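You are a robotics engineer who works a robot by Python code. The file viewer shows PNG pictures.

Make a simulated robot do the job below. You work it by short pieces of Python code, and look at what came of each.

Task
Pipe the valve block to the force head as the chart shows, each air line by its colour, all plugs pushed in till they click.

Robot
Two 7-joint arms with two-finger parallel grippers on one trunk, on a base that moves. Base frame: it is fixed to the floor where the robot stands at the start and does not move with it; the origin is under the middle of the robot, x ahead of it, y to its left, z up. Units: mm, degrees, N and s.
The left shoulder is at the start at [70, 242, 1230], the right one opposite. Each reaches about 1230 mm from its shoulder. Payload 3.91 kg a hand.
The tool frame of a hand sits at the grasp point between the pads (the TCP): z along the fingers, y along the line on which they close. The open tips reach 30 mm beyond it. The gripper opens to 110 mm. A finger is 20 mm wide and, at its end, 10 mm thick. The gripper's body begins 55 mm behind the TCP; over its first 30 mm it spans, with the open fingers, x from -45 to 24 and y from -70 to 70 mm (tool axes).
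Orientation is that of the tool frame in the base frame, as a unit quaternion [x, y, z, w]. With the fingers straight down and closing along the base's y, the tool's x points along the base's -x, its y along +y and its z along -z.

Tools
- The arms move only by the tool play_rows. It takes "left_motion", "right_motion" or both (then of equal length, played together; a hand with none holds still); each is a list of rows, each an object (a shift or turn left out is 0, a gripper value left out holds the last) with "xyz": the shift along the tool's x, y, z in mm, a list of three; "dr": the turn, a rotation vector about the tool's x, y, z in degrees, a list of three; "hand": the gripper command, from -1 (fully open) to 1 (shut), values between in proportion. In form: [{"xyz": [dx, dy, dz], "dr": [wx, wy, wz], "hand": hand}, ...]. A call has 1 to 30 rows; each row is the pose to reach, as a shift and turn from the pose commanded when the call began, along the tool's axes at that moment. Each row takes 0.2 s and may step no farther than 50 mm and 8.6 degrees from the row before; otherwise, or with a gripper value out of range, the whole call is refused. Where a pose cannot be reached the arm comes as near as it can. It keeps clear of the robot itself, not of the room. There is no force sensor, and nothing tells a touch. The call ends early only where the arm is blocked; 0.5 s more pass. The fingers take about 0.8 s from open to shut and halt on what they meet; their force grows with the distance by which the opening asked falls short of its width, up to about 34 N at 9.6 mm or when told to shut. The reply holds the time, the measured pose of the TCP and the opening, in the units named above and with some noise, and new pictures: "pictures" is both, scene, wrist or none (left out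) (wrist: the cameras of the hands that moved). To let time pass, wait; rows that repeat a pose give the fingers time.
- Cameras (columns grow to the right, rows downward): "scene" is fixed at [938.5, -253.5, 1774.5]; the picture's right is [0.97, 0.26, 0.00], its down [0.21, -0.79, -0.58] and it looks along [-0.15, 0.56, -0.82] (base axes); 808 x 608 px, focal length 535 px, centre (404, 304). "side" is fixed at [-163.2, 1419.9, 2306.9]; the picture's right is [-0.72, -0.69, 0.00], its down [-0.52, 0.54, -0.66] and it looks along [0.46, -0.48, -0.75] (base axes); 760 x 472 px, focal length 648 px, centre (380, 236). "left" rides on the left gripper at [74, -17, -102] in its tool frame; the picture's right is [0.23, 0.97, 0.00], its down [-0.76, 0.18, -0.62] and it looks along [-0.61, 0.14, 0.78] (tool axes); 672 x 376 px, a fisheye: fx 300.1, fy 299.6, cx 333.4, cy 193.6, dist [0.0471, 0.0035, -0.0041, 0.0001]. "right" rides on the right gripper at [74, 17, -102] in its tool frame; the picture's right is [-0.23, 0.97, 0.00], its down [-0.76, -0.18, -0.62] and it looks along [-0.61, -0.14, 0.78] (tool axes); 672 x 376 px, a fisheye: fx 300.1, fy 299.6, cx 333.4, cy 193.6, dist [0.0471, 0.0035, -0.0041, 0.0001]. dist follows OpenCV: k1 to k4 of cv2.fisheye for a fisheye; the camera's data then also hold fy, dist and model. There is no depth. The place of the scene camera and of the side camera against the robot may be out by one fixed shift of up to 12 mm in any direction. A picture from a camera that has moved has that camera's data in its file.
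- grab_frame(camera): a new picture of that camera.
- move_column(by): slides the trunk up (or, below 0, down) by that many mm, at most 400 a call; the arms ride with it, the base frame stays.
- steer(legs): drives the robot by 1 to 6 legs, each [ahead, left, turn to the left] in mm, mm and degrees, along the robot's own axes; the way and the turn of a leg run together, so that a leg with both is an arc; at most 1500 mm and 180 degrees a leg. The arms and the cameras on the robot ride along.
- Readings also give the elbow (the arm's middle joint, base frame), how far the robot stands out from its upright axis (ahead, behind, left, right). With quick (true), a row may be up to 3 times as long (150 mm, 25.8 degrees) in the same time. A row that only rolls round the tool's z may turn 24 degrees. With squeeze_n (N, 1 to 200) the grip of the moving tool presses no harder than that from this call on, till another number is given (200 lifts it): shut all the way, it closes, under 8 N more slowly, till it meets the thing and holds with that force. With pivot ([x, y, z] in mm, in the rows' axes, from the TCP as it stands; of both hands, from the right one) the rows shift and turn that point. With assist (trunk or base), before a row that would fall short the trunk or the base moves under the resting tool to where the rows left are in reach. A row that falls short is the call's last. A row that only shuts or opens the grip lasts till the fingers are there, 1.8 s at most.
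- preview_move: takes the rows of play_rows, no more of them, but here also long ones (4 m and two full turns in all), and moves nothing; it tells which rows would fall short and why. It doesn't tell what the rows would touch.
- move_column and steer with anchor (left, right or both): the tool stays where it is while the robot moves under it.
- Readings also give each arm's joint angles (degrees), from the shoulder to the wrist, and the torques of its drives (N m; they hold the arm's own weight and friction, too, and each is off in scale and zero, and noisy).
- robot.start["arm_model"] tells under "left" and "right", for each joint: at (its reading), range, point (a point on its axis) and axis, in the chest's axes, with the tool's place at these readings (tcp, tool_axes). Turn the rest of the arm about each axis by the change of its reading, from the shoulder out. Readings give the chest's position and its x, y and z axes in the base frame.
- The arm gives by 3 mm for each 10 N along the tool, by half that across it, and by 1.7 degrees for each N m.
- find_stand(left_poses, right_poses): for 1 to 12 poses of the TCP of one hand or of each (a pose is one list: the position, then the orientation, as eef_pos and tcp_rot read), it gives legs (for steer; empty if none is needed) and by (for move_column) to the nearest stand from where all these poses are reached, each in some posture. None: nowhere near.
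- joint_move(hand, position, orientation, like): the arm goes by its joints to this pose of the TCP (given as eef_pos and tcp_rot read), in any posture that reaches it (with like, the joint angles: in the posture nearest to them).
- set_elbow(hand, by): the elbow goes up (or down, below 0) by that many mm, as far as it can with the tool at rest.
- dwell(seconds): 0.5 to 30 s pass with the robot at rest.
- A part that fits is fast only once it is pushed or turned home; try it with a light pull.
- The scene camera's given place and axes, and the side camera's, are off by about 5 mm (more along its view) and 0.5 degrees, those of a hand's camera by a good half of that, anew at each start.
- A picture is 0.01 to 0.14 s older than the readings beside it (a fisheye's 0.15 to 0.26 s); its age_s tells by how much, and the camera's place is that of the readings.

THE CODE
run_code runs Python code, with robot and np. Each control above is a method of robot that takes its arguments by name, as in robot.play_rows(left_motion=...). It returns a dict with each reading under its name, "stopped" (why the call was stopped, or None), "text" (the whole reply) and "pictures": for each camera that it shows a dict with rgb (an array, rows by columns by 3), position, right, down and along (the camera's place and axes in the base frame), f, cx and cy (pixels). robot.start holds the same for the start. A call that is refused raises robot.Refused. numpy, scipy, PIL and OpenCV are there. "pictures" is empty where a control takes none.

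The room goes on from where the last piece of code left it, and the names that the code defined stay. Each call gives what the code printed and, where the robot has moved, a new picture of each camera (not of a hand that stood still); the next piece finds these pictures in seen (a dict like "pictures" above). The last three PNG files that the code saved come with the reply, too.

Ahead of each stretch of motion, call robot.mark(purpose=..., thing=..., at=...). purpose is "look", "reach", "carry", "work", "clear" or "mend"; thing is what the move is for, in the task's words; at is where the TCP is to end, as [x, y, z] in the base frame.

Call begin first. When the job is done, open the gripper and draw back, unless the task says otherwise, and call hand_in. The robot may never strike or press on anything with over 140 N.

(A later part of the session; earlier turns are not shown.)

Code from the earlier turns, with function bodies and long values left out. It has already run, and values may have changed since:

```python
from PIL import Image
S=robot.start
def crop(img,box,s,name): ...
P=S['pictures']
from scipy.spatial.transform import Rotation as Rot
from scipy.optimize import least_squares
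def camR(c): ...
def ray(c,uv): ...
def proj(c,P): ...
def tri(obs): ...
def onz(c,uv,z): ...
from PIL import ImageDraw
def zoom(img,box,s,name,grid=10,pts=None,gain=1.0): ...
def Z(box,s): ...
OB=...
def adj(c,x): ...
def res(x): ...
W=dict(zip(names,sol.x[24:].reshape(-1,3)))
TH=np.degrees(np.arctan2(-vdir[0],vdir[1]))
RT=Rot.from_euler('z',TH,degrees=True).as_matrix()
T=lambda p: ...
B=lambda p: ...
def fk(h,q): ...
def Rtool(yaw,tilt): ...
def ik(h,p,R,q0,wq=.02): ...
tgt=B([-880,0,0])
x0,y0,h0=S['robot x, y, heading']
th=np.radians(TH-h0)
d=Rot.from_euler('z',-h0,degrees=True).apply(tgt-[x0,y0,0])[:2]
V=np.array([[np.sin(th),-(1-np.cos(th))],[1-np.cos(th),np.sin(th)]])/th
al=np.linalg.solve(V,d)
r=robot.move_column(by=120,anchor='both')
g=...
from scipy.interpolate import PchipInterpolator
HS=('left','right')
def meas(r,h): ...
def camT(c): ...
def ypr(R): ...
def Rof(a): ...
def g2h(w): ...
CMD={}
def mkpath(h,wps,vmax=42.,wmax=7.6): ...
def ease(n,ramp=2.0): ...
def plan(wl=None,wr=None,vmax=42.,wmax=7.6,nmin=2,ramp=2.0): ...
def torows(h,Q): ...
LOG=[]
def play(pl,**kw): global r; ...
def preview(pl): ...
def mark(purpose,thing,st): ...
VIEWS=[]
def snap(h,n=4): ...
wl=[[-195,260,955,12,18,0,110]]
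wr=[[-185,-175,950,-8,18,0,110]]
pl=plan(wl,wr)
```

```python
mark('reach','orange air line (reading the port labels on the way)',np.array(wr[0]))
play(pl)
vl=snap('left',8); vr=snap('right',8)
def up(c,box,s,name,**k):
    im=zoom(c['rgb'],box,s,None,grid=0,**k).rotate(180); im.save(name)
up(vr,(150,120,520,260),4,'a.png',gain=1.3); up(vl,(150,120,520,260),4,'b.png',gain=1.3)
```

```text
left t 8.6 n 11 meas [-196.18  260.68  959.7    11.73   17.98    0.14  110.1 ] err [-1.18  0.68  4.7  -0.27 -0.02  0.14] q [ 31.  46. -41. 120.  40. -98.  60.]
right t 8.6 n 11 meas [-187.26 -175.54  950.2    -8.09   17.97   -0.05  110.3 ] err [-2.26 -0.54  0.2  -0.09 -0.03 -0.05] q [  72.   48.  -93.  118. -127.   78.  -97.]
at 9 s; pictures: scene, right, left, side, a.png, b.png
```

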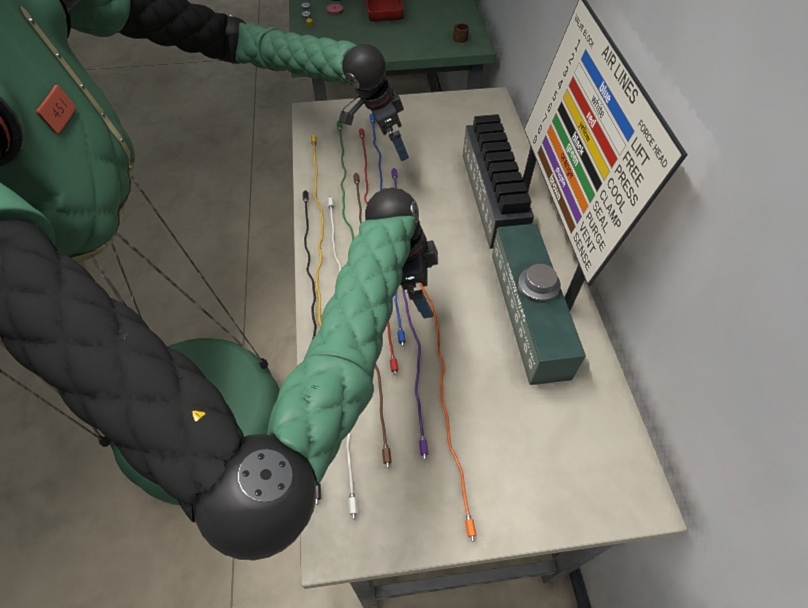

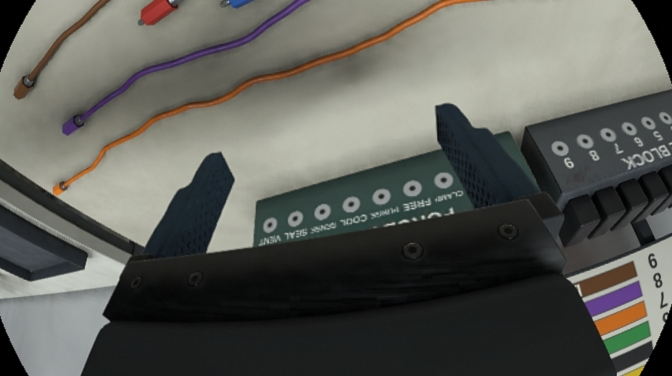

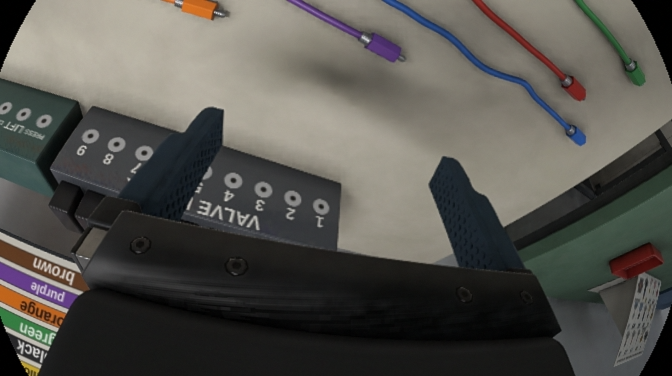

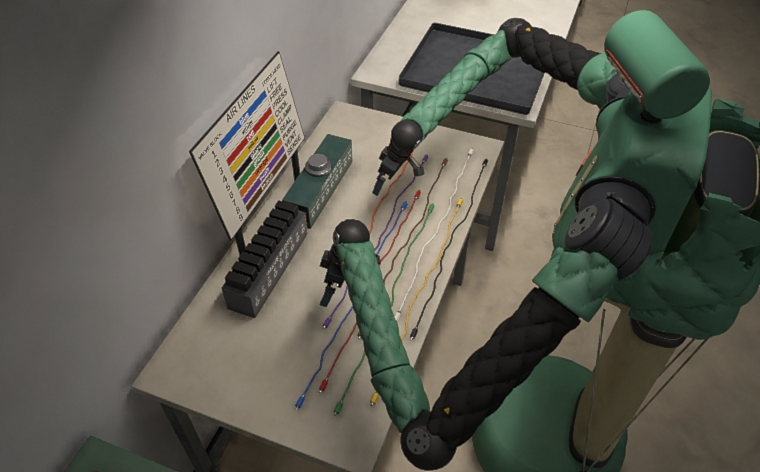

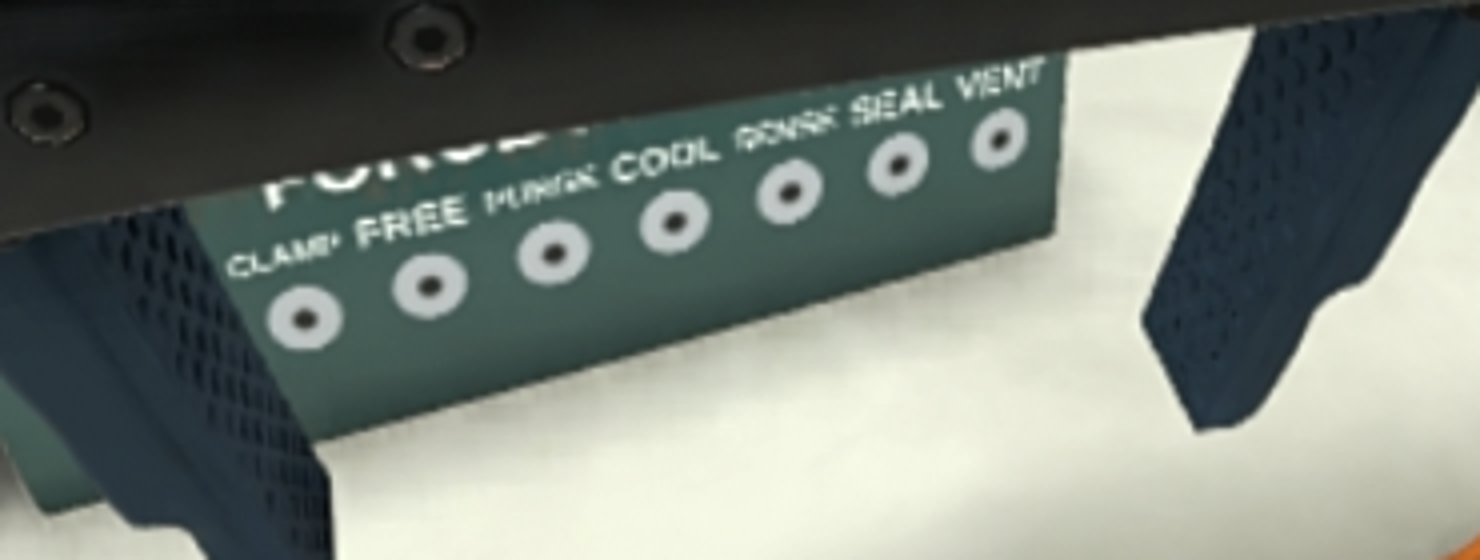

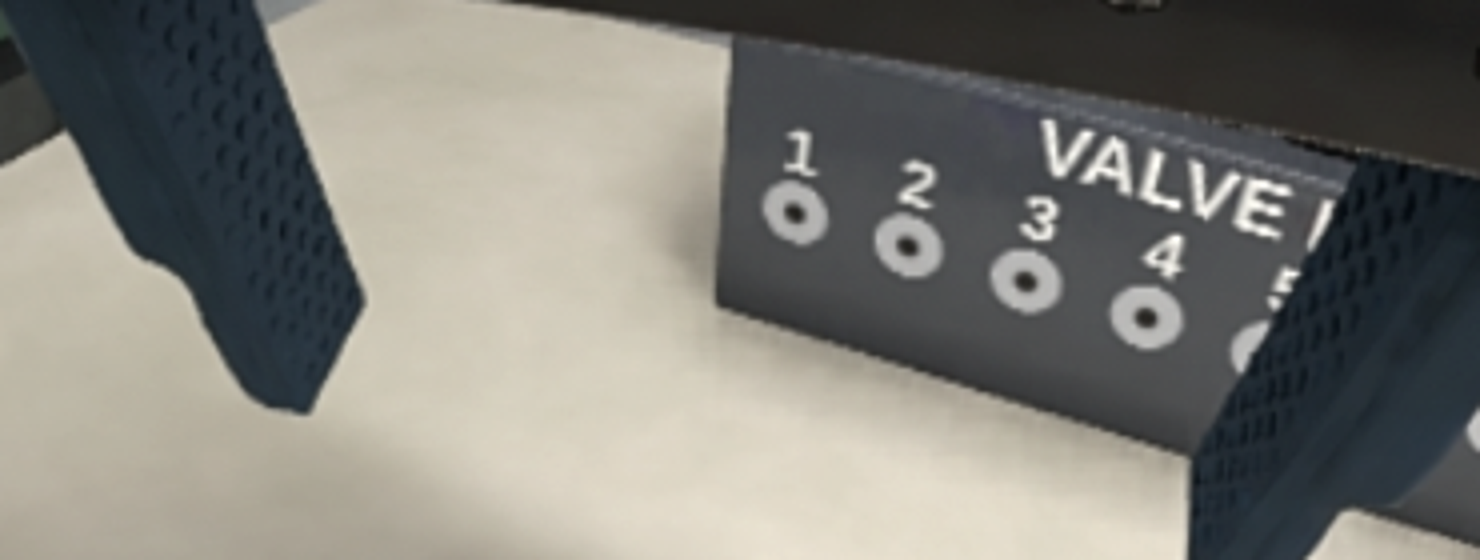

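```python
up(vl,(0,85,110,175),10,'a.png',gain=1.5)
zoom(vl['rgb'],(160,0,420,80),6,'b.png',gain=1.3)
zoom(vr['rgb'],(120,0,270,50),10,'c.png',gain=1.3)
for h,v in zip(HS,(vl,vr)):
    p,R=v['meas']; print('  cam in tool',R.T@(v['position']-p),(camR(v)@R).round(4).tolist(), T(seen[h]['position'])-v['position'], T(r['pictures'][h]['position']) if r['pictures'] else None)
print(r['text'])
```

```text
cam in tool [  74.45  -17.99 -102.64] [[0.2285, 0.9736, -0.0008], [-0.761, 0.1781, -0.6238], [-0.6072, 0.1431, 0.7816]] [0. 0. 0.] None
  cam in tool [  73.62   16.77 -102.63] [[-0.226, 0.9741, -0.0007], [-0.7622, -0.1772, -0.6227], [-0.6067, -0.1402, 0.7825]] [0. 0. 0.] None
t: 8.6
left_eef_pos: [643.4, 757.0, 959.7]
left_tcp_rot: [-0.29, 0.944, 0.047, 0.149]
left_grip_width: 110.1
left_joint angles: [30.8, 45.7, -41.2, 120.0, 39.7, -97.7, 60.3]
left_joint torques: [43.7, 27.6, 10.47, 6.35, -0.47, 0.57, -0.36]
left_elbow: [148.8, 932.9, 1024.2]
right_eef_pos: [817.9, 357.1, 950.2]
right_tcp_rot: [-0.123, 0.98, 0.019, 0.155]
right_grip_width: 110.3
right_joint angles: [71.8, 48.0, -93.3, 117.7, -127.3, 78.1, -96.9]
right_joint torques: [38.13, 5.71, 16.34, 6.53, -0.31, -0.15, 0.43]
right_elbow: [752.8, -154.1, 1225.5]
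left joints allow a turn about the tool's z of: [250.0, -170.0]
right joints allow a turn about the tool's z of: [310.0, -80.0]
trunk travel left (down, up): [-795.0, 145.0]
robot x, y, heading: [112.1, 250.1, 22.1]
stands out: [722.0, 270.0, 710.0, 700.0]
chest position: [120.8, 255.8, 1351.0]
chest axes: [[0.9243, 0.3816, -0.0083], [-0.3816, 0.9243, -0.0003], [0.0076, 0.0034, 1.0]]
at 9 s; pictures: a.png, b.png, c.png
```

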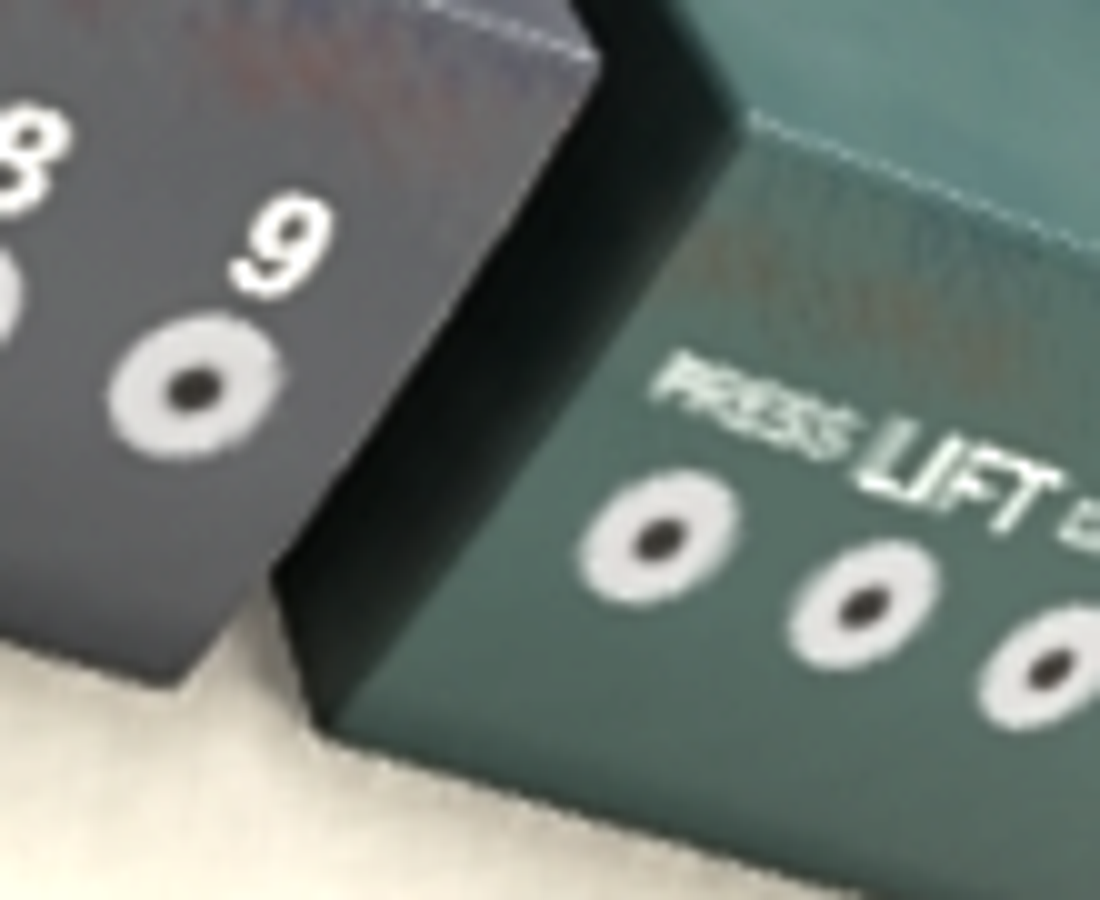

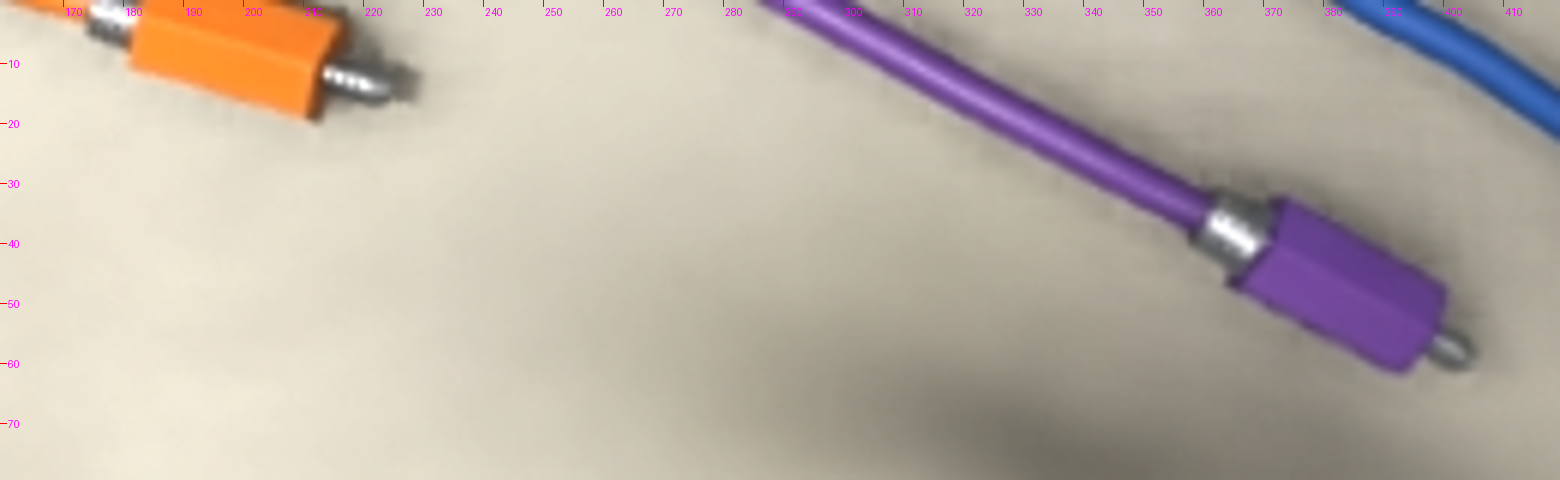

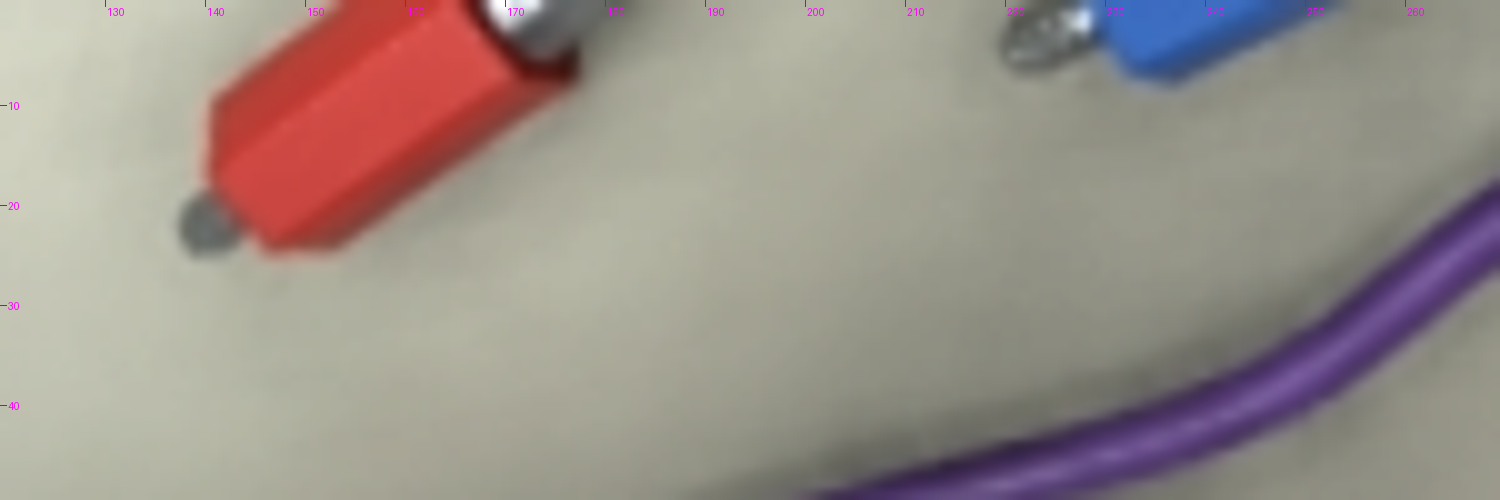

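```python
MAP={'blu':('blue',1,2,'LIFT'),'wht':('white',2,4,'FREE'),'red':('red',3,1,'PRESS'),'yel':('yellow',4,6,'COOL'),'blk':('black',5,3,'CLAMP'),
     'grn':('green',6,8,'SEAL'),'org':('orange',7,5,'PURGE'),'pur':('purple',8,9,'VENT'),'brn':('brown',9,7,'SENSE')}
TILT=15.
def st_at(pt,yaw,tilt,g,inT=(-1,0,26),roll=0):
    return np.r_[np.array(pt,float)-Rof([yaw,tilt,roll])@np.array(inT,float),yaw,tilt,roll,g]
a=T(W['orgL']);b=T(W['orgR'])
pl_=st_at([a[0],a[1],809+45],90,TILT,40); pr_=st_at([b[0],b[1],809+45],-90,TILT,40)
print(pl_,pr_)
pl=plan([pl_],[pr_]); preview(pl)
mark('reach','orange air line',pr_)
play(pl)
vl=snap('left',8); vr=snap('right',8)
zoom(vl['rgb'],(230,40,430,240),5,'a.png',gain=1.3);zoom(vr['rgb'],(230,40,430,240),5,'b.png',gain=1.3)
```

```text
[-169.14  137.67  878.86   90.     15.      0.     40.  ] [-171.5  -592.95  878.86  -90.     15.      0.     40.  ]
every row is in reach
left t 12.9 n 13 meas [-169.77  136.87  880.4    90.35   15.11   -0.31   40.  ] err [-0.63 -0.8   1.54  0.35  0.11 -0.31] q [  37.   28.  -51.  103.   36. -116.  140.]
right t 12.9 n 13 meas [-173.47 -594.2   879.1   -90.03   14.72   -0.1    40.2 ] err [-1.97 -1.24  0.24 -0.03 -0.28 -0.1 ] q [  64.   69.  -87.   96. -116.   77.  -57.]
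at 13 s; pictures: scene, right, left, side, a.png, b.png
```

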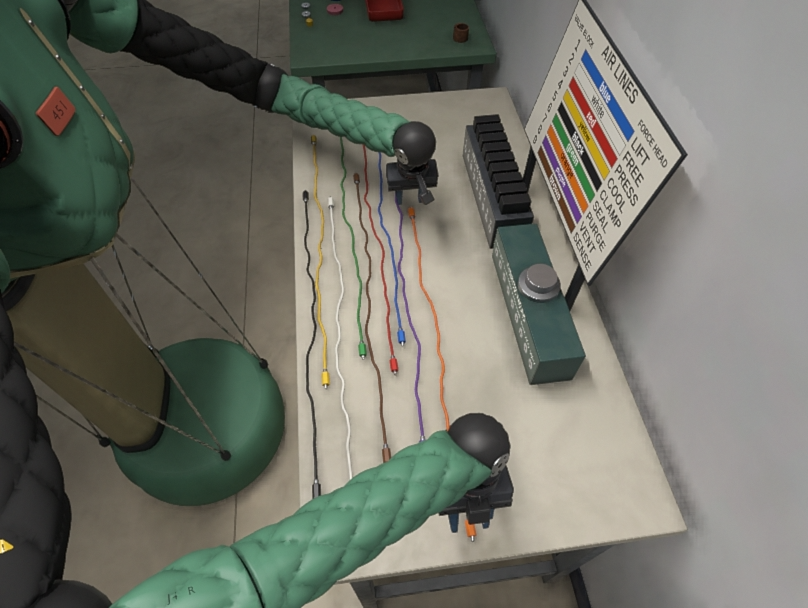

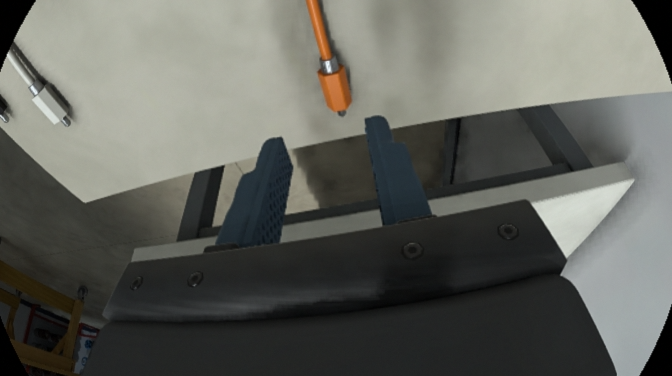

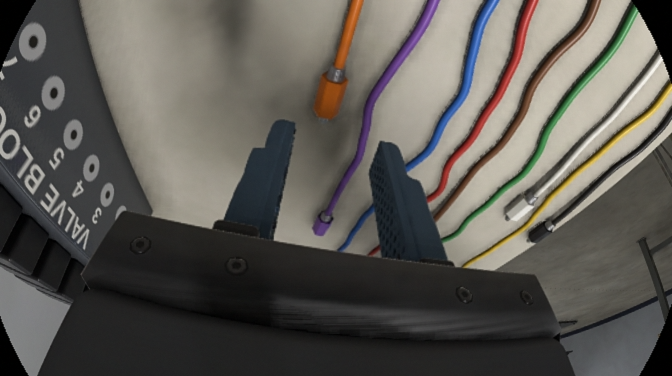

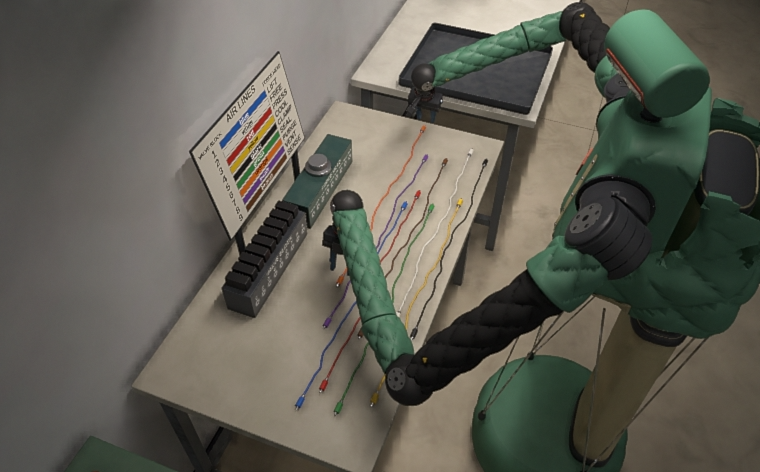

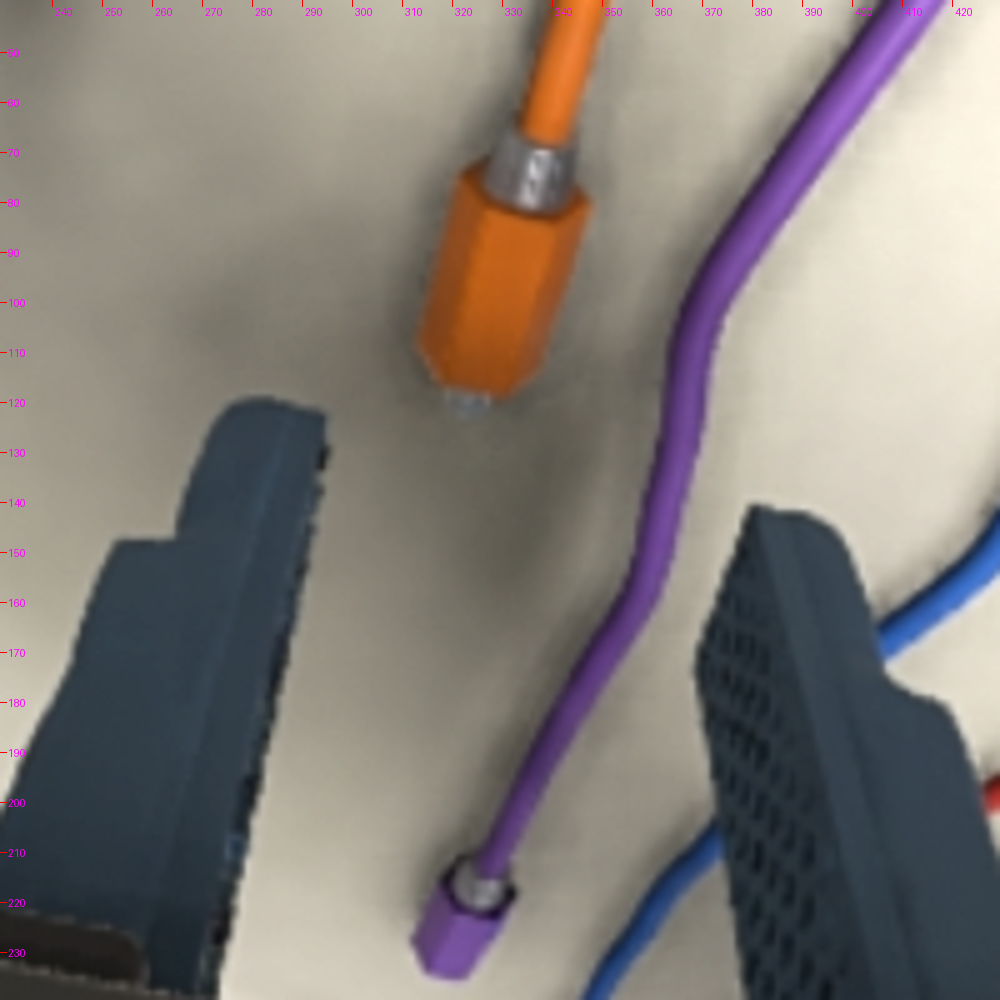

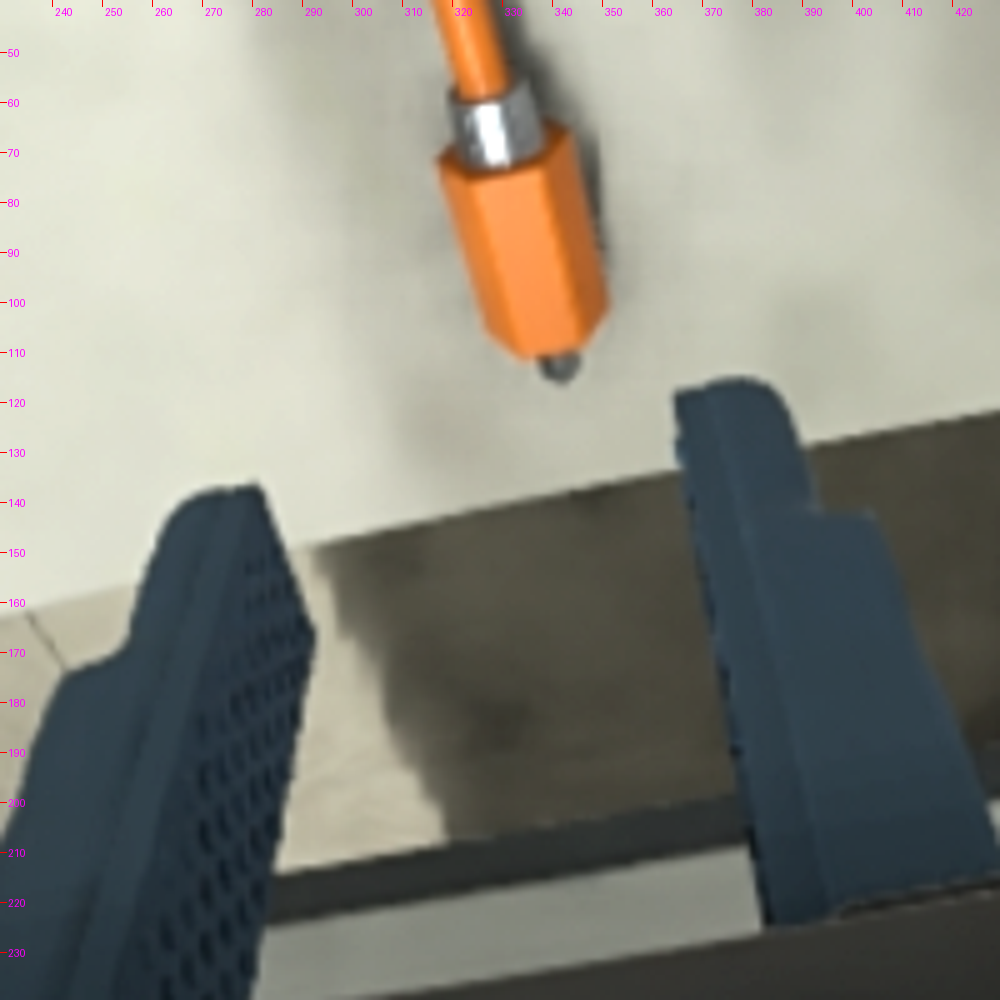

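```python
from scipy.ndimage import map_coordinates, gaussian_filter
def cadj(c,x):
    # correction x in the camera's own axes
    R=camR(c); d=dict(c); d['position']=np.array(c['position'])+R.T@x[:3]
    R2=Rot.from_rotvec(np.radians(x[3:6])).as_matrix()@R
    d['right'],d['down'],d['along']=R2; return d
MC={'left':np.zeros(6),'right':np.zeros(6)}
def cc(c): return cadj(c,MC[c['hand']])
def edges(img,p,nrm,rng=3.,pol=0,sig=None):
    f=img.astype(float); s=np.arange(-rng-1,rng+1.01,.25); tg=np.c_[-nrm[:,1],nrm[:,0]]
    prof=0
    for o in(-.7,0,.7):
        q=p[:,None,:]+s[None,:,None]*nrm[:,None,:]+o*tg[:,None,:]
        prof=prof+np.stack([map_coordinates(f[...,k],[q[...,1],q[...,0]],order=1,mode='nearest') for k in range(3)],-1)/3
    g=(prof[:,6:]-prof[:,:-6])/1.5; sc=s[3:-3]
    m=np.linalg.norm(g,axis=-1) if pol==0 else np.maximum(0,pol*g.sum(-1)/3**.5)
    w=m*np.exp(-.5*(sc/(sig or rng))**2); i=np.clip(w.argmax(1),1,len(sc)-2)
    off=[];st=[]
    for k,j in enumerate(i):
        lo,hi=max(0,j-3),min(len(sc),j+4); j=lo+m[k,lo:hi].argmax(); lo,hi=max(0,j-4),min(len(sc),j+5)
        ww=np.maximum(m[k,lo:hi]-.6*m[k,j],0)+1e-9; off.append((ww*sc[lo:hi]).sum()/ww.sum()); st.append(m[k,j] if 0<j<len(sc)-1 else 0)
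    return np.array(off),np.array(st)
PORTV={**{f'v{i}':36.*(10-i) for i in range(1,10)},**{f'h{i}':-36.*i for i in range(1,10)}}
PF=np.array([0,0,845.,0])  # row's origin and yaw
def portpos(k,pf=None):
    pf=PF if pf is None else pf; a=np.radians(pf[3]); return pf[:3]+PORTV[k]*np.array([-np.sin(a),np.cos(a),0])
def ring_fit(c,p3,rad=10.5,search=6,show=False):
    # returns the picture point of the ring's centre
    an=np.linspace(0,2*np.pi,32,endpoint=False); e=np.c_[0*an,np.cos(an),np.sin(an)]
    q=proj(c,p3+rad*e); q0=proj(c,p3); H,Wd=c['rgb'].shape[:2]
    if q.min(0)[0]<3 or q.min(0)[1]<3 or q.max(0)[0]>Wd-4 or q.max(0)[1]>H-4: return None
    g=c['rgb'].astype(float).mean(-1); qi=proj(c,p3+.68*rad*e); qo=proj(c,p3+1.25*rad*e); qh=proj(c,p3+.1*rad*e)
    sm=lambda z:map_coordinates(g,[z[:,1],z[:,0]],order=1,mode='nearest')
    best=max(((np.percentile(sm(qi+d),20)-np.median(sm(qo+d))*.5-sm(qh+d).mean()*.5,tuple(d)) for d in np.mgrid[-search:search+.1,-search:search+.1].reshape(2,-1).T))
    if best[0]<25: return None
    d=np.array(best[1]); t=np.roll(q,-1,0)-np.roll(q,1,0); n=np.c_[t[:,1],-t[:,0]]; n/=np.linalg.norm(n,axis=1)[:,None]; n*=np.sign(((q-q0)*n).sum(1))[:,None]
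    k=0
    for it in range(3):
        off,st=edges(c['rgb'],q+d+k*(q-q0),n,2.,pol=-1); ok=st>.4*np.median(st)
        A=np.c_[n,((q-q0)*n).sum(1)][ok]; s=least_squares(lambda x:A@x-off[ok],np.zeros(3),loss='cauchy',f_scale=.25)
        d=d+s.x[:2]; k+=s.x[2]
    return q0+d,rad*(1+k),float(np.sqrt(np.mean(s.fun**2)))
for h in HS:
    c=camT(P[h]); c['hand']=h; c['id']=len(VIEWS); c['start']=True; VIEWS.append(c)
PO=[]
for v in VIEWS:
    for k in PORTV:
        f=ring_fit(v,portpos(k))
        if f and f[2]<.45: PO.append((v['id'],k,f[0])); print(v['id'],v['hand'],k,f[0],f[0]-proj(v,portpos(k)),round(f[1],2),round(f[2],2))
```

```text
0 left v6 [115.8 175.6] [-0.75  0.44] 10.23 0.16
0 left v7 [102.39 172.8 ] [-0.69  0.44] 10.06 0.19
0 left v8 [ 89.72 170.09] [-0.57  0.4 ] 10.0 0.2
0 left v9 [ 77.67 167.53] [-0.46  0.42] 10.3 0.21
0 left h1 [ 55.12 162.77] [-0.57  0.48] 10.3 0.19
0 left h2 [ 44.82 160.47] [-0.54  0.44] 10.01 0.18
0 left h3 [ 35.16 158.28] [-0.45  0.39] 10.08 0.19
0 left h4 [ 26.03 156.16] [-0.34  0.32] 10.18 0.21
0 left h5 [ 17.21 154.27] [-0.45  0.39] 10.32 0.18
0 left h6 [  9.12 152.28] [-0.29  0.26] 10.3 0.2
2 left v1 [320.68 206.26] [-0.28  1.48] 10.43 0.12
2 left v2 [292.43 197.91] [-0.42  1.39] 10.4 0.11
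2 left v3 [263.05 189.18] [-0.53  1.36] 10.35 0.09
2 left v4 [232.89 180.1 ] [-0.73  1.26] 10.36 0.1
2 left v7 [143.72 152.67] [-1.2   1.01] 10.29 0.18
2 left v8 [116.14 144.03] [-1.23  0.99] 10.41 0.07
2 left v9 [ 90.08 135.76] [-1.34  0.93] 10.36 0.06
2 left h1 [ 43.54 120.65] [-1.39  0.73] 10.3 0.06
2 left h2 [ 23.07 113.9 ] [-1.42  0.63] 10.27 0.05
3 right v5 [647.99 122.69] [-0.1  -1.27] 10.3 0.07
3 right v6 [628.82 128.27] [-0.21 -1.17] 10.23 0.06
3 right v7 [607.75 134.34] [-0.32 -1.08] 10.3 0.09
3 right v8 [584.7  140.89] [-0.43 -1.01] 10.26 0.08
3 right v9 [559.63 147.95] [-0.57 -0.9 ] 10.34 0.09
3 right h3 [443.22 179.81] [-0.78 -0.5 ] 10.29 0.09
3 right h4 [411.94 188.03] [-0.79 -0.5 ] 10.29 0.13
3 right h5 [381.01 196.16] [-0.65 -0.42] 10.21 0.09
3 right h6 [350.8  204.06] [-0.58 -0.28] 10.27 0.1
3 right h7 [321.98 211.4 ] [-0.42 -0.27] 10.29 0.15
3 right h8 [294.81 218.3 ] [-0.28 -0.2 ] 10.23 0.11
3 right h9 [269.52 224.63] [-0.15 -0.16] 10.18 0.14
4 left v3 [106.92 194.39] [-4.64 -0.93] 10.36 0.09
4 left v4 [ 91.05 167.65] [-4.96 -0.89] 10.35 0.1
4 left v5 [ 72.99 134.27] [-5.31 -0.81] 10.37 0.1
4 left v6 [53.07 92.62] [-5.7  -0.65] 10.37 0.14
4 left v7 [32.51 41.36] [-6.08 -0.36] 10.35 0.15
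6 left v4 [423.42 216.47] [-0.08  0.94] 10.09 0.14
6 left v5 [406.27 218.58] [-0.09  0.74] 10.21 0.14
6 left v6 [388.85 220.91] [-0.15  0.81] 10.1 0.08
6 left v7 [371.31 222.92] [-0.22  0.61] 10.25 0.11
6 left v8 [353.72 225.14] [-0.34  0.68] 10.07 0.06
6 left v9 [336.31 226.98] [-0.39  0.45] 10.22 0.12
6 left h1 [302.28 230.76] [-0.35  0.36] 10.28 0.1
6 left h2 [285.7 232.5] [-0.41  0.31] 10.36 0.14
6 left h3 [269.51 234.27] [-0.53  0.4 ] 10.34 0.1
7 right v5 [654.45 165.6 ] [-0.31 -1.57] 10.33 0.17
7 right v6 [644.04 172.65] [-0.32 -1.5 ] 10.29 0.16
7 right v7 [633.14 179.75] [-0.34 -1.51] 10.08 0.1
7 right v8 [621.81 186.97] [-0.32 -1.5 ] 10.21 0.14
7 right v9 [609.95 194.33] [-0.38 -1.45] 10.37 0.11
7 right h1 [585.03 209.17] [-0.4  -1.34] 10.29 0.09
7 right h2 [572.01 216.52] [-0.4  -1.38] 10.36 0.08
at 13 s; pictures: none, as the robot has not moved
```

```python
DIM=np.array([8.1,28.])  # corner radius, body length
def plugR(s): return Rot.from_euler('ZYX',[s[3],-s[4],s[5]],degrees=True).as_matrix()  # s = u,v,z,yaw,pitch(up),roll
def plugV(s,dim=None):
    dim=DIM if dim is None else dim; a=np.radians(np.arange(6)*60)
    ring=np.c_[0*a,np.cos(a),np.sin(a)]*dim[0]
    return np.r_[ring+[dim[1]/2,0,0],ring-[dim[1]/2,0,0]]@plugR(s).T+s[:3]
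def plug_edges(c,s,inner=True):
    V=plugV(s);R=plugR(s);cp=c['position'];a=np.radians(np.arange(6)*60+30)
    fn=np.c_[0*a,np.cos(a),np.sin(a)]@R.T
    d=np.array([(cp-V[k])@fn[k]/np.linalg.norm(cp-V[k]) for k in range(6)]); vis=d>0
    fv=(cp-V[0])@R[:,0]>0; rv=(cp-V[6])@R[:,0]<0; E=[]
    for k in range(6):
        if vis[k]!=vis[k-1] or (inner and d[k]>.25 and d[k-1]>.25): E+=[(k,k+6,t) for t in np.linspace(.12,.88,8)]
        if d[k]>.2: E+=[(k,(k+1)%6,t) for t in(.25,.5,.75)]+[(k+6,(k+1)%6+6,t) for t in(.25,.5,.75)]
    return np.array(E)
def epts(c,V,E):
    i=E[:,0].astype(int);j=E[:,1].astype(int);p=V[i]+(V[j]-V[i])*E[:,2:3]
    q=proj(c,p);q2=proj(c,p+(V[j]-V[i])*.02);t=q2-q;t/=np.linalg.norm(t,axis=1)[:,None]
    return q,np.c_[t[:,1],-t[:,0]],p
def plug_meas(c,s,rng,occ=None):
    E=plug_edges(c,s);q,n,p=epts(c,plugV(s),E);H,Wd=c['rgb'].shape[:2]
    ok=(q[:,0]>4)&(q[:,1]>4)&(q[:,0]<Wd-5)&(q[:,1]<H-5)
    if occ is not None: ok&=~occ(p)
    off,st=edges(c['rgb'],q,n,rng); ok&=st>3
    return E[ok],(q+off[:,None]*n)[ok],n[ok],np.minimum(1,st[ok]/20)**.5
def plug_res(c,s,m,dim=None):
    E,x,n,w=m; V=plugV(s,dim);i=E[:,0].astype(int);j=E[:,1].astype(int)
    return ((proj(c,V[i]+(V[j]-V[i])*E[:,2:3])-x)*n).sum(1)*w
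def plug_fit(c,s0,sig,rngs=(6,4,3,2,2),occ=None,prior=None):
    s=np.array(s0,float);pr=np.array(s0 if prior is None else prior,float)
    for rg in rngs:
        m=plug_meas(c,s,rg,occ)
        def f(x):
            e=plug_res(c,x,m)/.5; sc=rg/2.
            return np.r_[np.sign(e)*sc*np.sqrt(np.log1p((e/sc)**2)),(x-pr)/sig]
        s=least_squares(f,s).x
    return s,m,float(np.median(np.abs(plug_res(c,s,m))))
def draw_plug(c,s,name=None,S_=8,half=45,extra=None,gain=1.3,m=None):
    q0=proj(c,s[:3]).round().astype(int);box=(q0[0]-half,q0[1]-half,q0[0]+half,q0[1]+half)
    im=zoom(c['rgb'],box,S_,None,gain=gain,pts=extra);d=ImageDraw.Draw(im);q=(proj(c,plugV(s))-box[:2]+.5)*S_
    for i,j in {(int(e[0]),int(e[1])) for e in plug_edges(c,s)}: d.line([*q[i],*q[j]],fill=(0,255,255))
    if m is not None:
        for x in (m[1]-box[:2]+.5)*S_: d.ellipse([x[0]-1.5,x[1]-1.5,x[0]+1.5,x[1]+1.5],fill=(255,255,0))
    if name: im.save(name)
    return im
def sheet(ims,name,cols=None):
    cols=cols or len(ims);w=max(i.width for i in ims);h=max(i.height for i in ims);o=Image.new('RGB',(w*cols,h*((len(ims)+cols-1)//cols)))
    for k,i in enumerate(ims): o.paste(i,(w*(k%cols),h*(k//cols)))
    o.save(name)
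PL={k:np.r_[T(W[k])[:2],809,90 if k[3]=='L' else -90,0,0] for k in OB}
seeds=[(4,'orgL',(330,96)),(5,'orgR',(334,89)),(2,'orgL',(198,8)),(2,'purL',(383,47)),(4,'purL',(322,224)),(4,'whtL',(517,208)),(5,'whtR',(51,104)),(3,'redR',(158,10)),(3,'purR',(72,124)),
 (2,'redL',(575,89)),(2,'bluL',(577,135)),(2,'grnL',(636,73)),(0,'bluL',(323,94)),(0,'redL',(287,66)),(0,'grnL',(323,34)),(0,'purL',(181,89)),(0,'orgL',(113,94)),(1,'orgL',(398,143)),(1,'purL',(484,114)),(1,'whtL',(424,12)),(1,'redR',(155,149)),(4,'blkL',(540,233))]
PM=[];ims=[]
for vid,k,uv in seeds:
    c=VIEWS[vid];s0=PL[k].copy();s0[:3]=onz(c,uv,809)
    s,m,e=plug_fit(c,s0,np.array([5,5,.3,3,.1,.1]),rngs=(3,3,2,2) if vid in(4,5) else (2,2,1.5));print(vid,k,s,len(m[0]),round(e,2));PM.append([vid,k,s,m]);ims.append(draw_plug(c,s,S_=5,half=30,m=m))
sheet(ims,'a.png',6)
```

```text
4 orgL [-164.25  142.76  808.78   88.39   -0.03   -0.  ] 49 0.42
5 orgR [-167.11 -595.2   808.96  -89.26    0.      0.01] 45 0.46
2 orgL [-168.73  143.98  809.01   89.98    0.     -0.  ] 20 0.19
2 purL [-193.77  292.97  808.96   87.55   -0.     -0.  ] 36 0.17
4 purL [-188.97  288.31  808.95   85.99    0.01   -0.01] 35 0.25
4 whtL [-360.41  206.63  809.02   86.45    0.     -0.  ] 45 0.48
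5 whtR [-358.69 -536.19  808.92  -87.16   -0.     -0.  ] 42 0.56
3 redR [-262.21 -275.48  808.99  -88.92    0.      0.  ] 30 0.29
3 purR [-227.49 -447.96  808.96  -89.8    -0.01   -0.  ] 35 0.37
2 redL [-264.21  472.08  808.97   91.53    0.     -0.  ] 40 0.3
2 bluL [-228.58  536.88  808.97   88.61   -0.     -0.  ] 35 0.23
2 grnL [-324.6   516.41  808.98   91.82    0.     -0.  ] 40 0.32
0 bluL [-226.83  534.66  808.98   89.5    -0.     -0.  ] 36 0.32
0 redL [-262.47  470.96  808.98   89.38    0.     -0.  ] 42 0.18
0 grnL [-322.44  514.86  808.99   90.36    0.      0.  ] 43 0.15
0 purL [-192.27  294.5   809.     87.69   -0.     -0.  ] 36 0.29
0 orgL [-167.34  144.67  808.98   91.38    0.01   -0.  ] 36 0.27
1 orgL [-171.69  143.76  808.98   89.76   -0.     -0.  ] 36 0.27
1 purL [-197.37  288.5   808.99   88.94    0.     -0.  ] 36 0.21
1 whtL [-366.68  204.57  808.99   90.08   -0.     -0.01] 38 0.31
1 redR [-262.97 -269.38  808.98  -90.48   -0.     -0.  ] 34 0.29
4 blkL [-422.61  236.67  808.91   91.97   -0.01   -0.  ] 42 0.18
at 13 s; pictures: a.png
```

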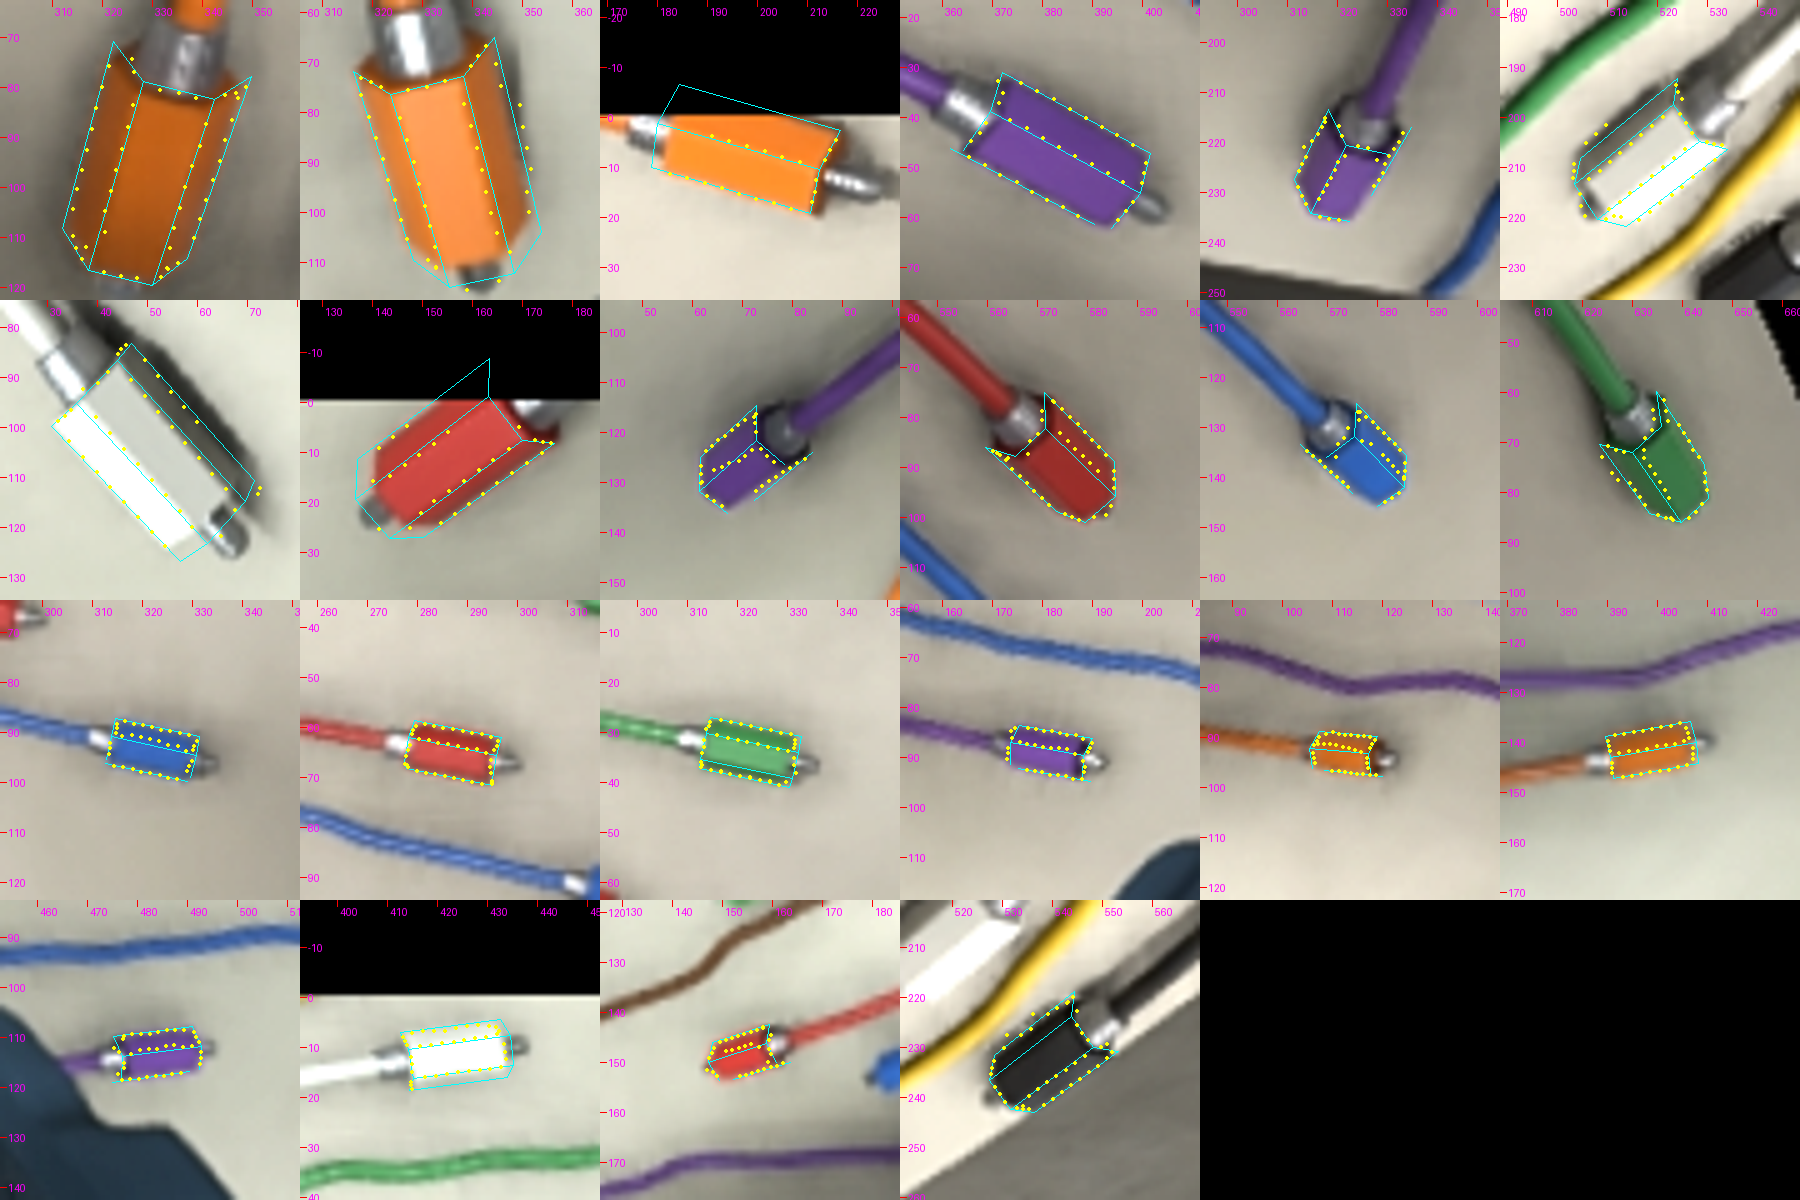

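```python
def camtool(h):
    L=[v for v in VIEWS if v['hand']==h and 'meas' in v]
    p=np.mean([v['meas'][1].T@(v['position']-v['meas'][0]) for v in L],0)
    R=Rot.from_matrix([camR(v)@v['meas'][1] for v in L]).mean().as_matrix()
    c={k:L[0][k] for k in('f','fy','cx','cy','dist','model','hand')};c['position']=p;c['right'],c['down'],c['along']=R;return c
for h in HS: print(h,camtool(h)['position'],camR(camtool(h)).round(4).tolist())
FO=[('right',110.3,-1,1,(220.0,151.5)),('right',110.3,-1,-1,(234,179.5)),('right',110.3,1,1,(434.8,105.7)),('right',110.3,1,-1,(437,140.3)),
('right',40.2,-1,1,(281.3,136.1)),('right',40.2,-1,-1,(292.7,166.5)),('right',40.2,1,1,(364.3,118.1)),
('left',110.1,1,1,(442.5,156)),('left',110.1,1,-1,(428,184.25)),('left',110.1,-1,1,(223,108.5)),('left',110.1,-1,-1,(222.5,142)),
('left',40,1,1,(379.5,140.3)),('left',40,1,-1,(368.5,171.9)),('left',40,-1,1,(294.7,122.5))]
DIM[:]=[7.9,26]
PM=[p for p in PM if (p[0],p[1]) not in[(1,'whtL')]]
def remeasure():
    for p in PM:
        c=cc(VIEWS[p[0]]); s0=p[2].copy()
        p[2],p[3],e=plug_fit(c,s0,np.array([5,5,1,3,.1,.1]),rngs=(2,1.5,1.5))
FIN=np.array([8.,30.,0.]); ZP=809.
def BA(svp=.3,svr=.05,verbose=True):
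    global ZP
    pk=sorted({p[1] for p in PM}); vids=sorted({p[0] for p in PM}|{p[0] for p in PO}); CT={h:camtool(h) for h in HS}
    x0=np.r_[MC['left'],MC['right'],PF,DIM,FIN,ZP,1.,np.concatenate([PL[k][[0,1,3]] for k in pk]),np.zeros(6*len(vids))]
    def un(x):
        return {'left':x[:6],'right':x[6:12]},x[12:16],x[16:18],x[18:21],x[21],x[22],dict(zip(pk,x[23:23+3*len(pk)].reshape(-1,3))),dict(zip(vids,x[23+3*len(pk):].reshape(-1,6)))
    def f(x,parts=False):
        mc,pf,dim,fin,zp,sc,pl,vv=un(x);C={i:cadj(VIEWS[i],mc[VIEWS[i]['hand']]+vv[i]) for i in vids}
        r0=[mc[h]/[3,3,3,.35,.35,.35] for h in HS]+[vv[i]/np.repeat([svp,svr],3)/(3 if VIEWS[i].get('start') else 1) for i in vids]+[[(fin[1]-30)/.7,fin[2]/.5,(sc-1)/.0005]]
        r1=[]
        for i in vids:
            L=[p for p in PO if p[0]==i]
            if L: r1.append(((proj(C[i],[pf[:3]+(portpos(k,pf)-pf[:3])*sc for _,k,_ in L])-np.array([p[2] for p in L]))/.15).ravel())
        r2=[plug_res(C[i],np.r_[pl[k][:2],zp,pl[k][2],0,0],m,dim)/1.0 for i,k,s,m in PM]
        r3=[(proj(cadj(CT[h],mc[h]),[sx*fin[0],sy*(g/2+fin[2]),fin[1]])-uv)/.8 for h,g,sy,sx,uv in FO]
        L=[np.concatenate(z) for z in(r0,r1,r2,r3)]
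        return L if parts else np.concatenate(L)
    s=least_squares(f,x0,loss='soft_l1',x_scale='jac',max_nfev=25)
    mc,pf,dim,fin,zp,sc,pl,vv=un(s.x)
    for h in HS: MC[h]=mc[h].copy()
    PF[:]=pf;DIM[:]=dim;FIN[:]=fin;ZP=zp
    for k in pk: PL[k]=np.r_[pl[k][:2],zp,pl[k][2],0,0]
    sd=np.sqrt(np.diag(np.linalg.pinv(s.jac.T@s.jac)))
    if verbose:
        print('MC',MC,'\nPF',PF,'DIM',DIM,'FIN',FIN,'ZP',ZP,sc,'\nsd',sd[:23]);print('rms',[round(float(np.sqrt(np.mean(z**2))),2) for z in f(s.x,True)])
        for i in vids: print(i,vv[i])
        for k in pk: print(k,PL[k])
remeasure();BA(verbose=False);remeasure();BA()
```

```text
left [  73.56  -17.69 -102.14] [[0.2278, 0.9737, 0.0001], [-0.7609, 0.178, -0.624], [-0.6076, 0.1421, 0.7815]]
right [  73.54   17.26 -102.38] [[-0.2264, 0.974, -0.0003], [-0.7627, -0.1774, -0.6219], [-0.6058, -0.1406, 0.7831]]
MC {'left': array([ 0.56, -0.97,  2.7 ,  0.13, -0.01,  0.22]), 'right': array([ 3.4 ,  0.45,  0.48,  0.59,  0.09, -0.26])} 
PF [  3.24   1.13 844.98   0.12] DIM [ 7.84 26.23] FIN [ 9.57 30.05  0.98] ZP 806.5030421270496 0.9996413299542267 
sd [0.26 0.49 0.84 0.06 0.07 0.07 0.35 0.8  0.89 0.24 0.11 0.09 0.56 0.42 0.91 0.09 0.07 0.2  0.17 0.67 0.22 0.89 0.  ]
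rms [2.8, 0.36, 0.48, 0.58]
0 [ 0.86 -0.09 -0.23 -0.04 -0.02 -0.04]
1 [-0.03  0.45 -0.46  0.16  0.06 -0.9 ]
2 [-0.43 -0.34  2.14  0.02  0.04 -0.  ]
3 [ 0.03 -1.93  1.47 -0.05 -0.03  0.03]
4 [ 0.19  0.49 -0.56  0.   -0.02  0.02]
5 [ 0.    0.01 -0.01  0.    0.    0.  ]
6 [ 0.29  0.25  0.81  0.06 -0.09  0.07]
7 [ 0.29 -0.52 -0.02 -0.26 -0.07  0.08]
blkL [-425.13  238.78  806.5    88.18    0.      0.  ]
bluL [-225.78  536.06  806.5    89.4     0.      0.  ]
grnL [-321.28  515.51  806.5    90.11    0.      0.  ]
orgL [-165.22  145.82  806.5    89.86    0.      0.  ]
orgR [-168.   -597.43  806.5   -90.91    0.      0.  ]
purL [-190.33  294.56  806.5    86.95    0.      0.  ]
purR [-224.51 -447.63  806.5   -93.63    0.      0.  ]
redL [-261.16  472.34  806.5    90.51    0.      0.  ]
redR [-261.41 -270.54  806.5   -92.65    0.      0.  ]
whtL [-363.09  207.3   806.5    89.25    0.      0.  ]
whtR [-359.77 -537.46  806.5   -89.57    0.      0.  ]
at 13 s; pictures: none, as the robot has not moved
```

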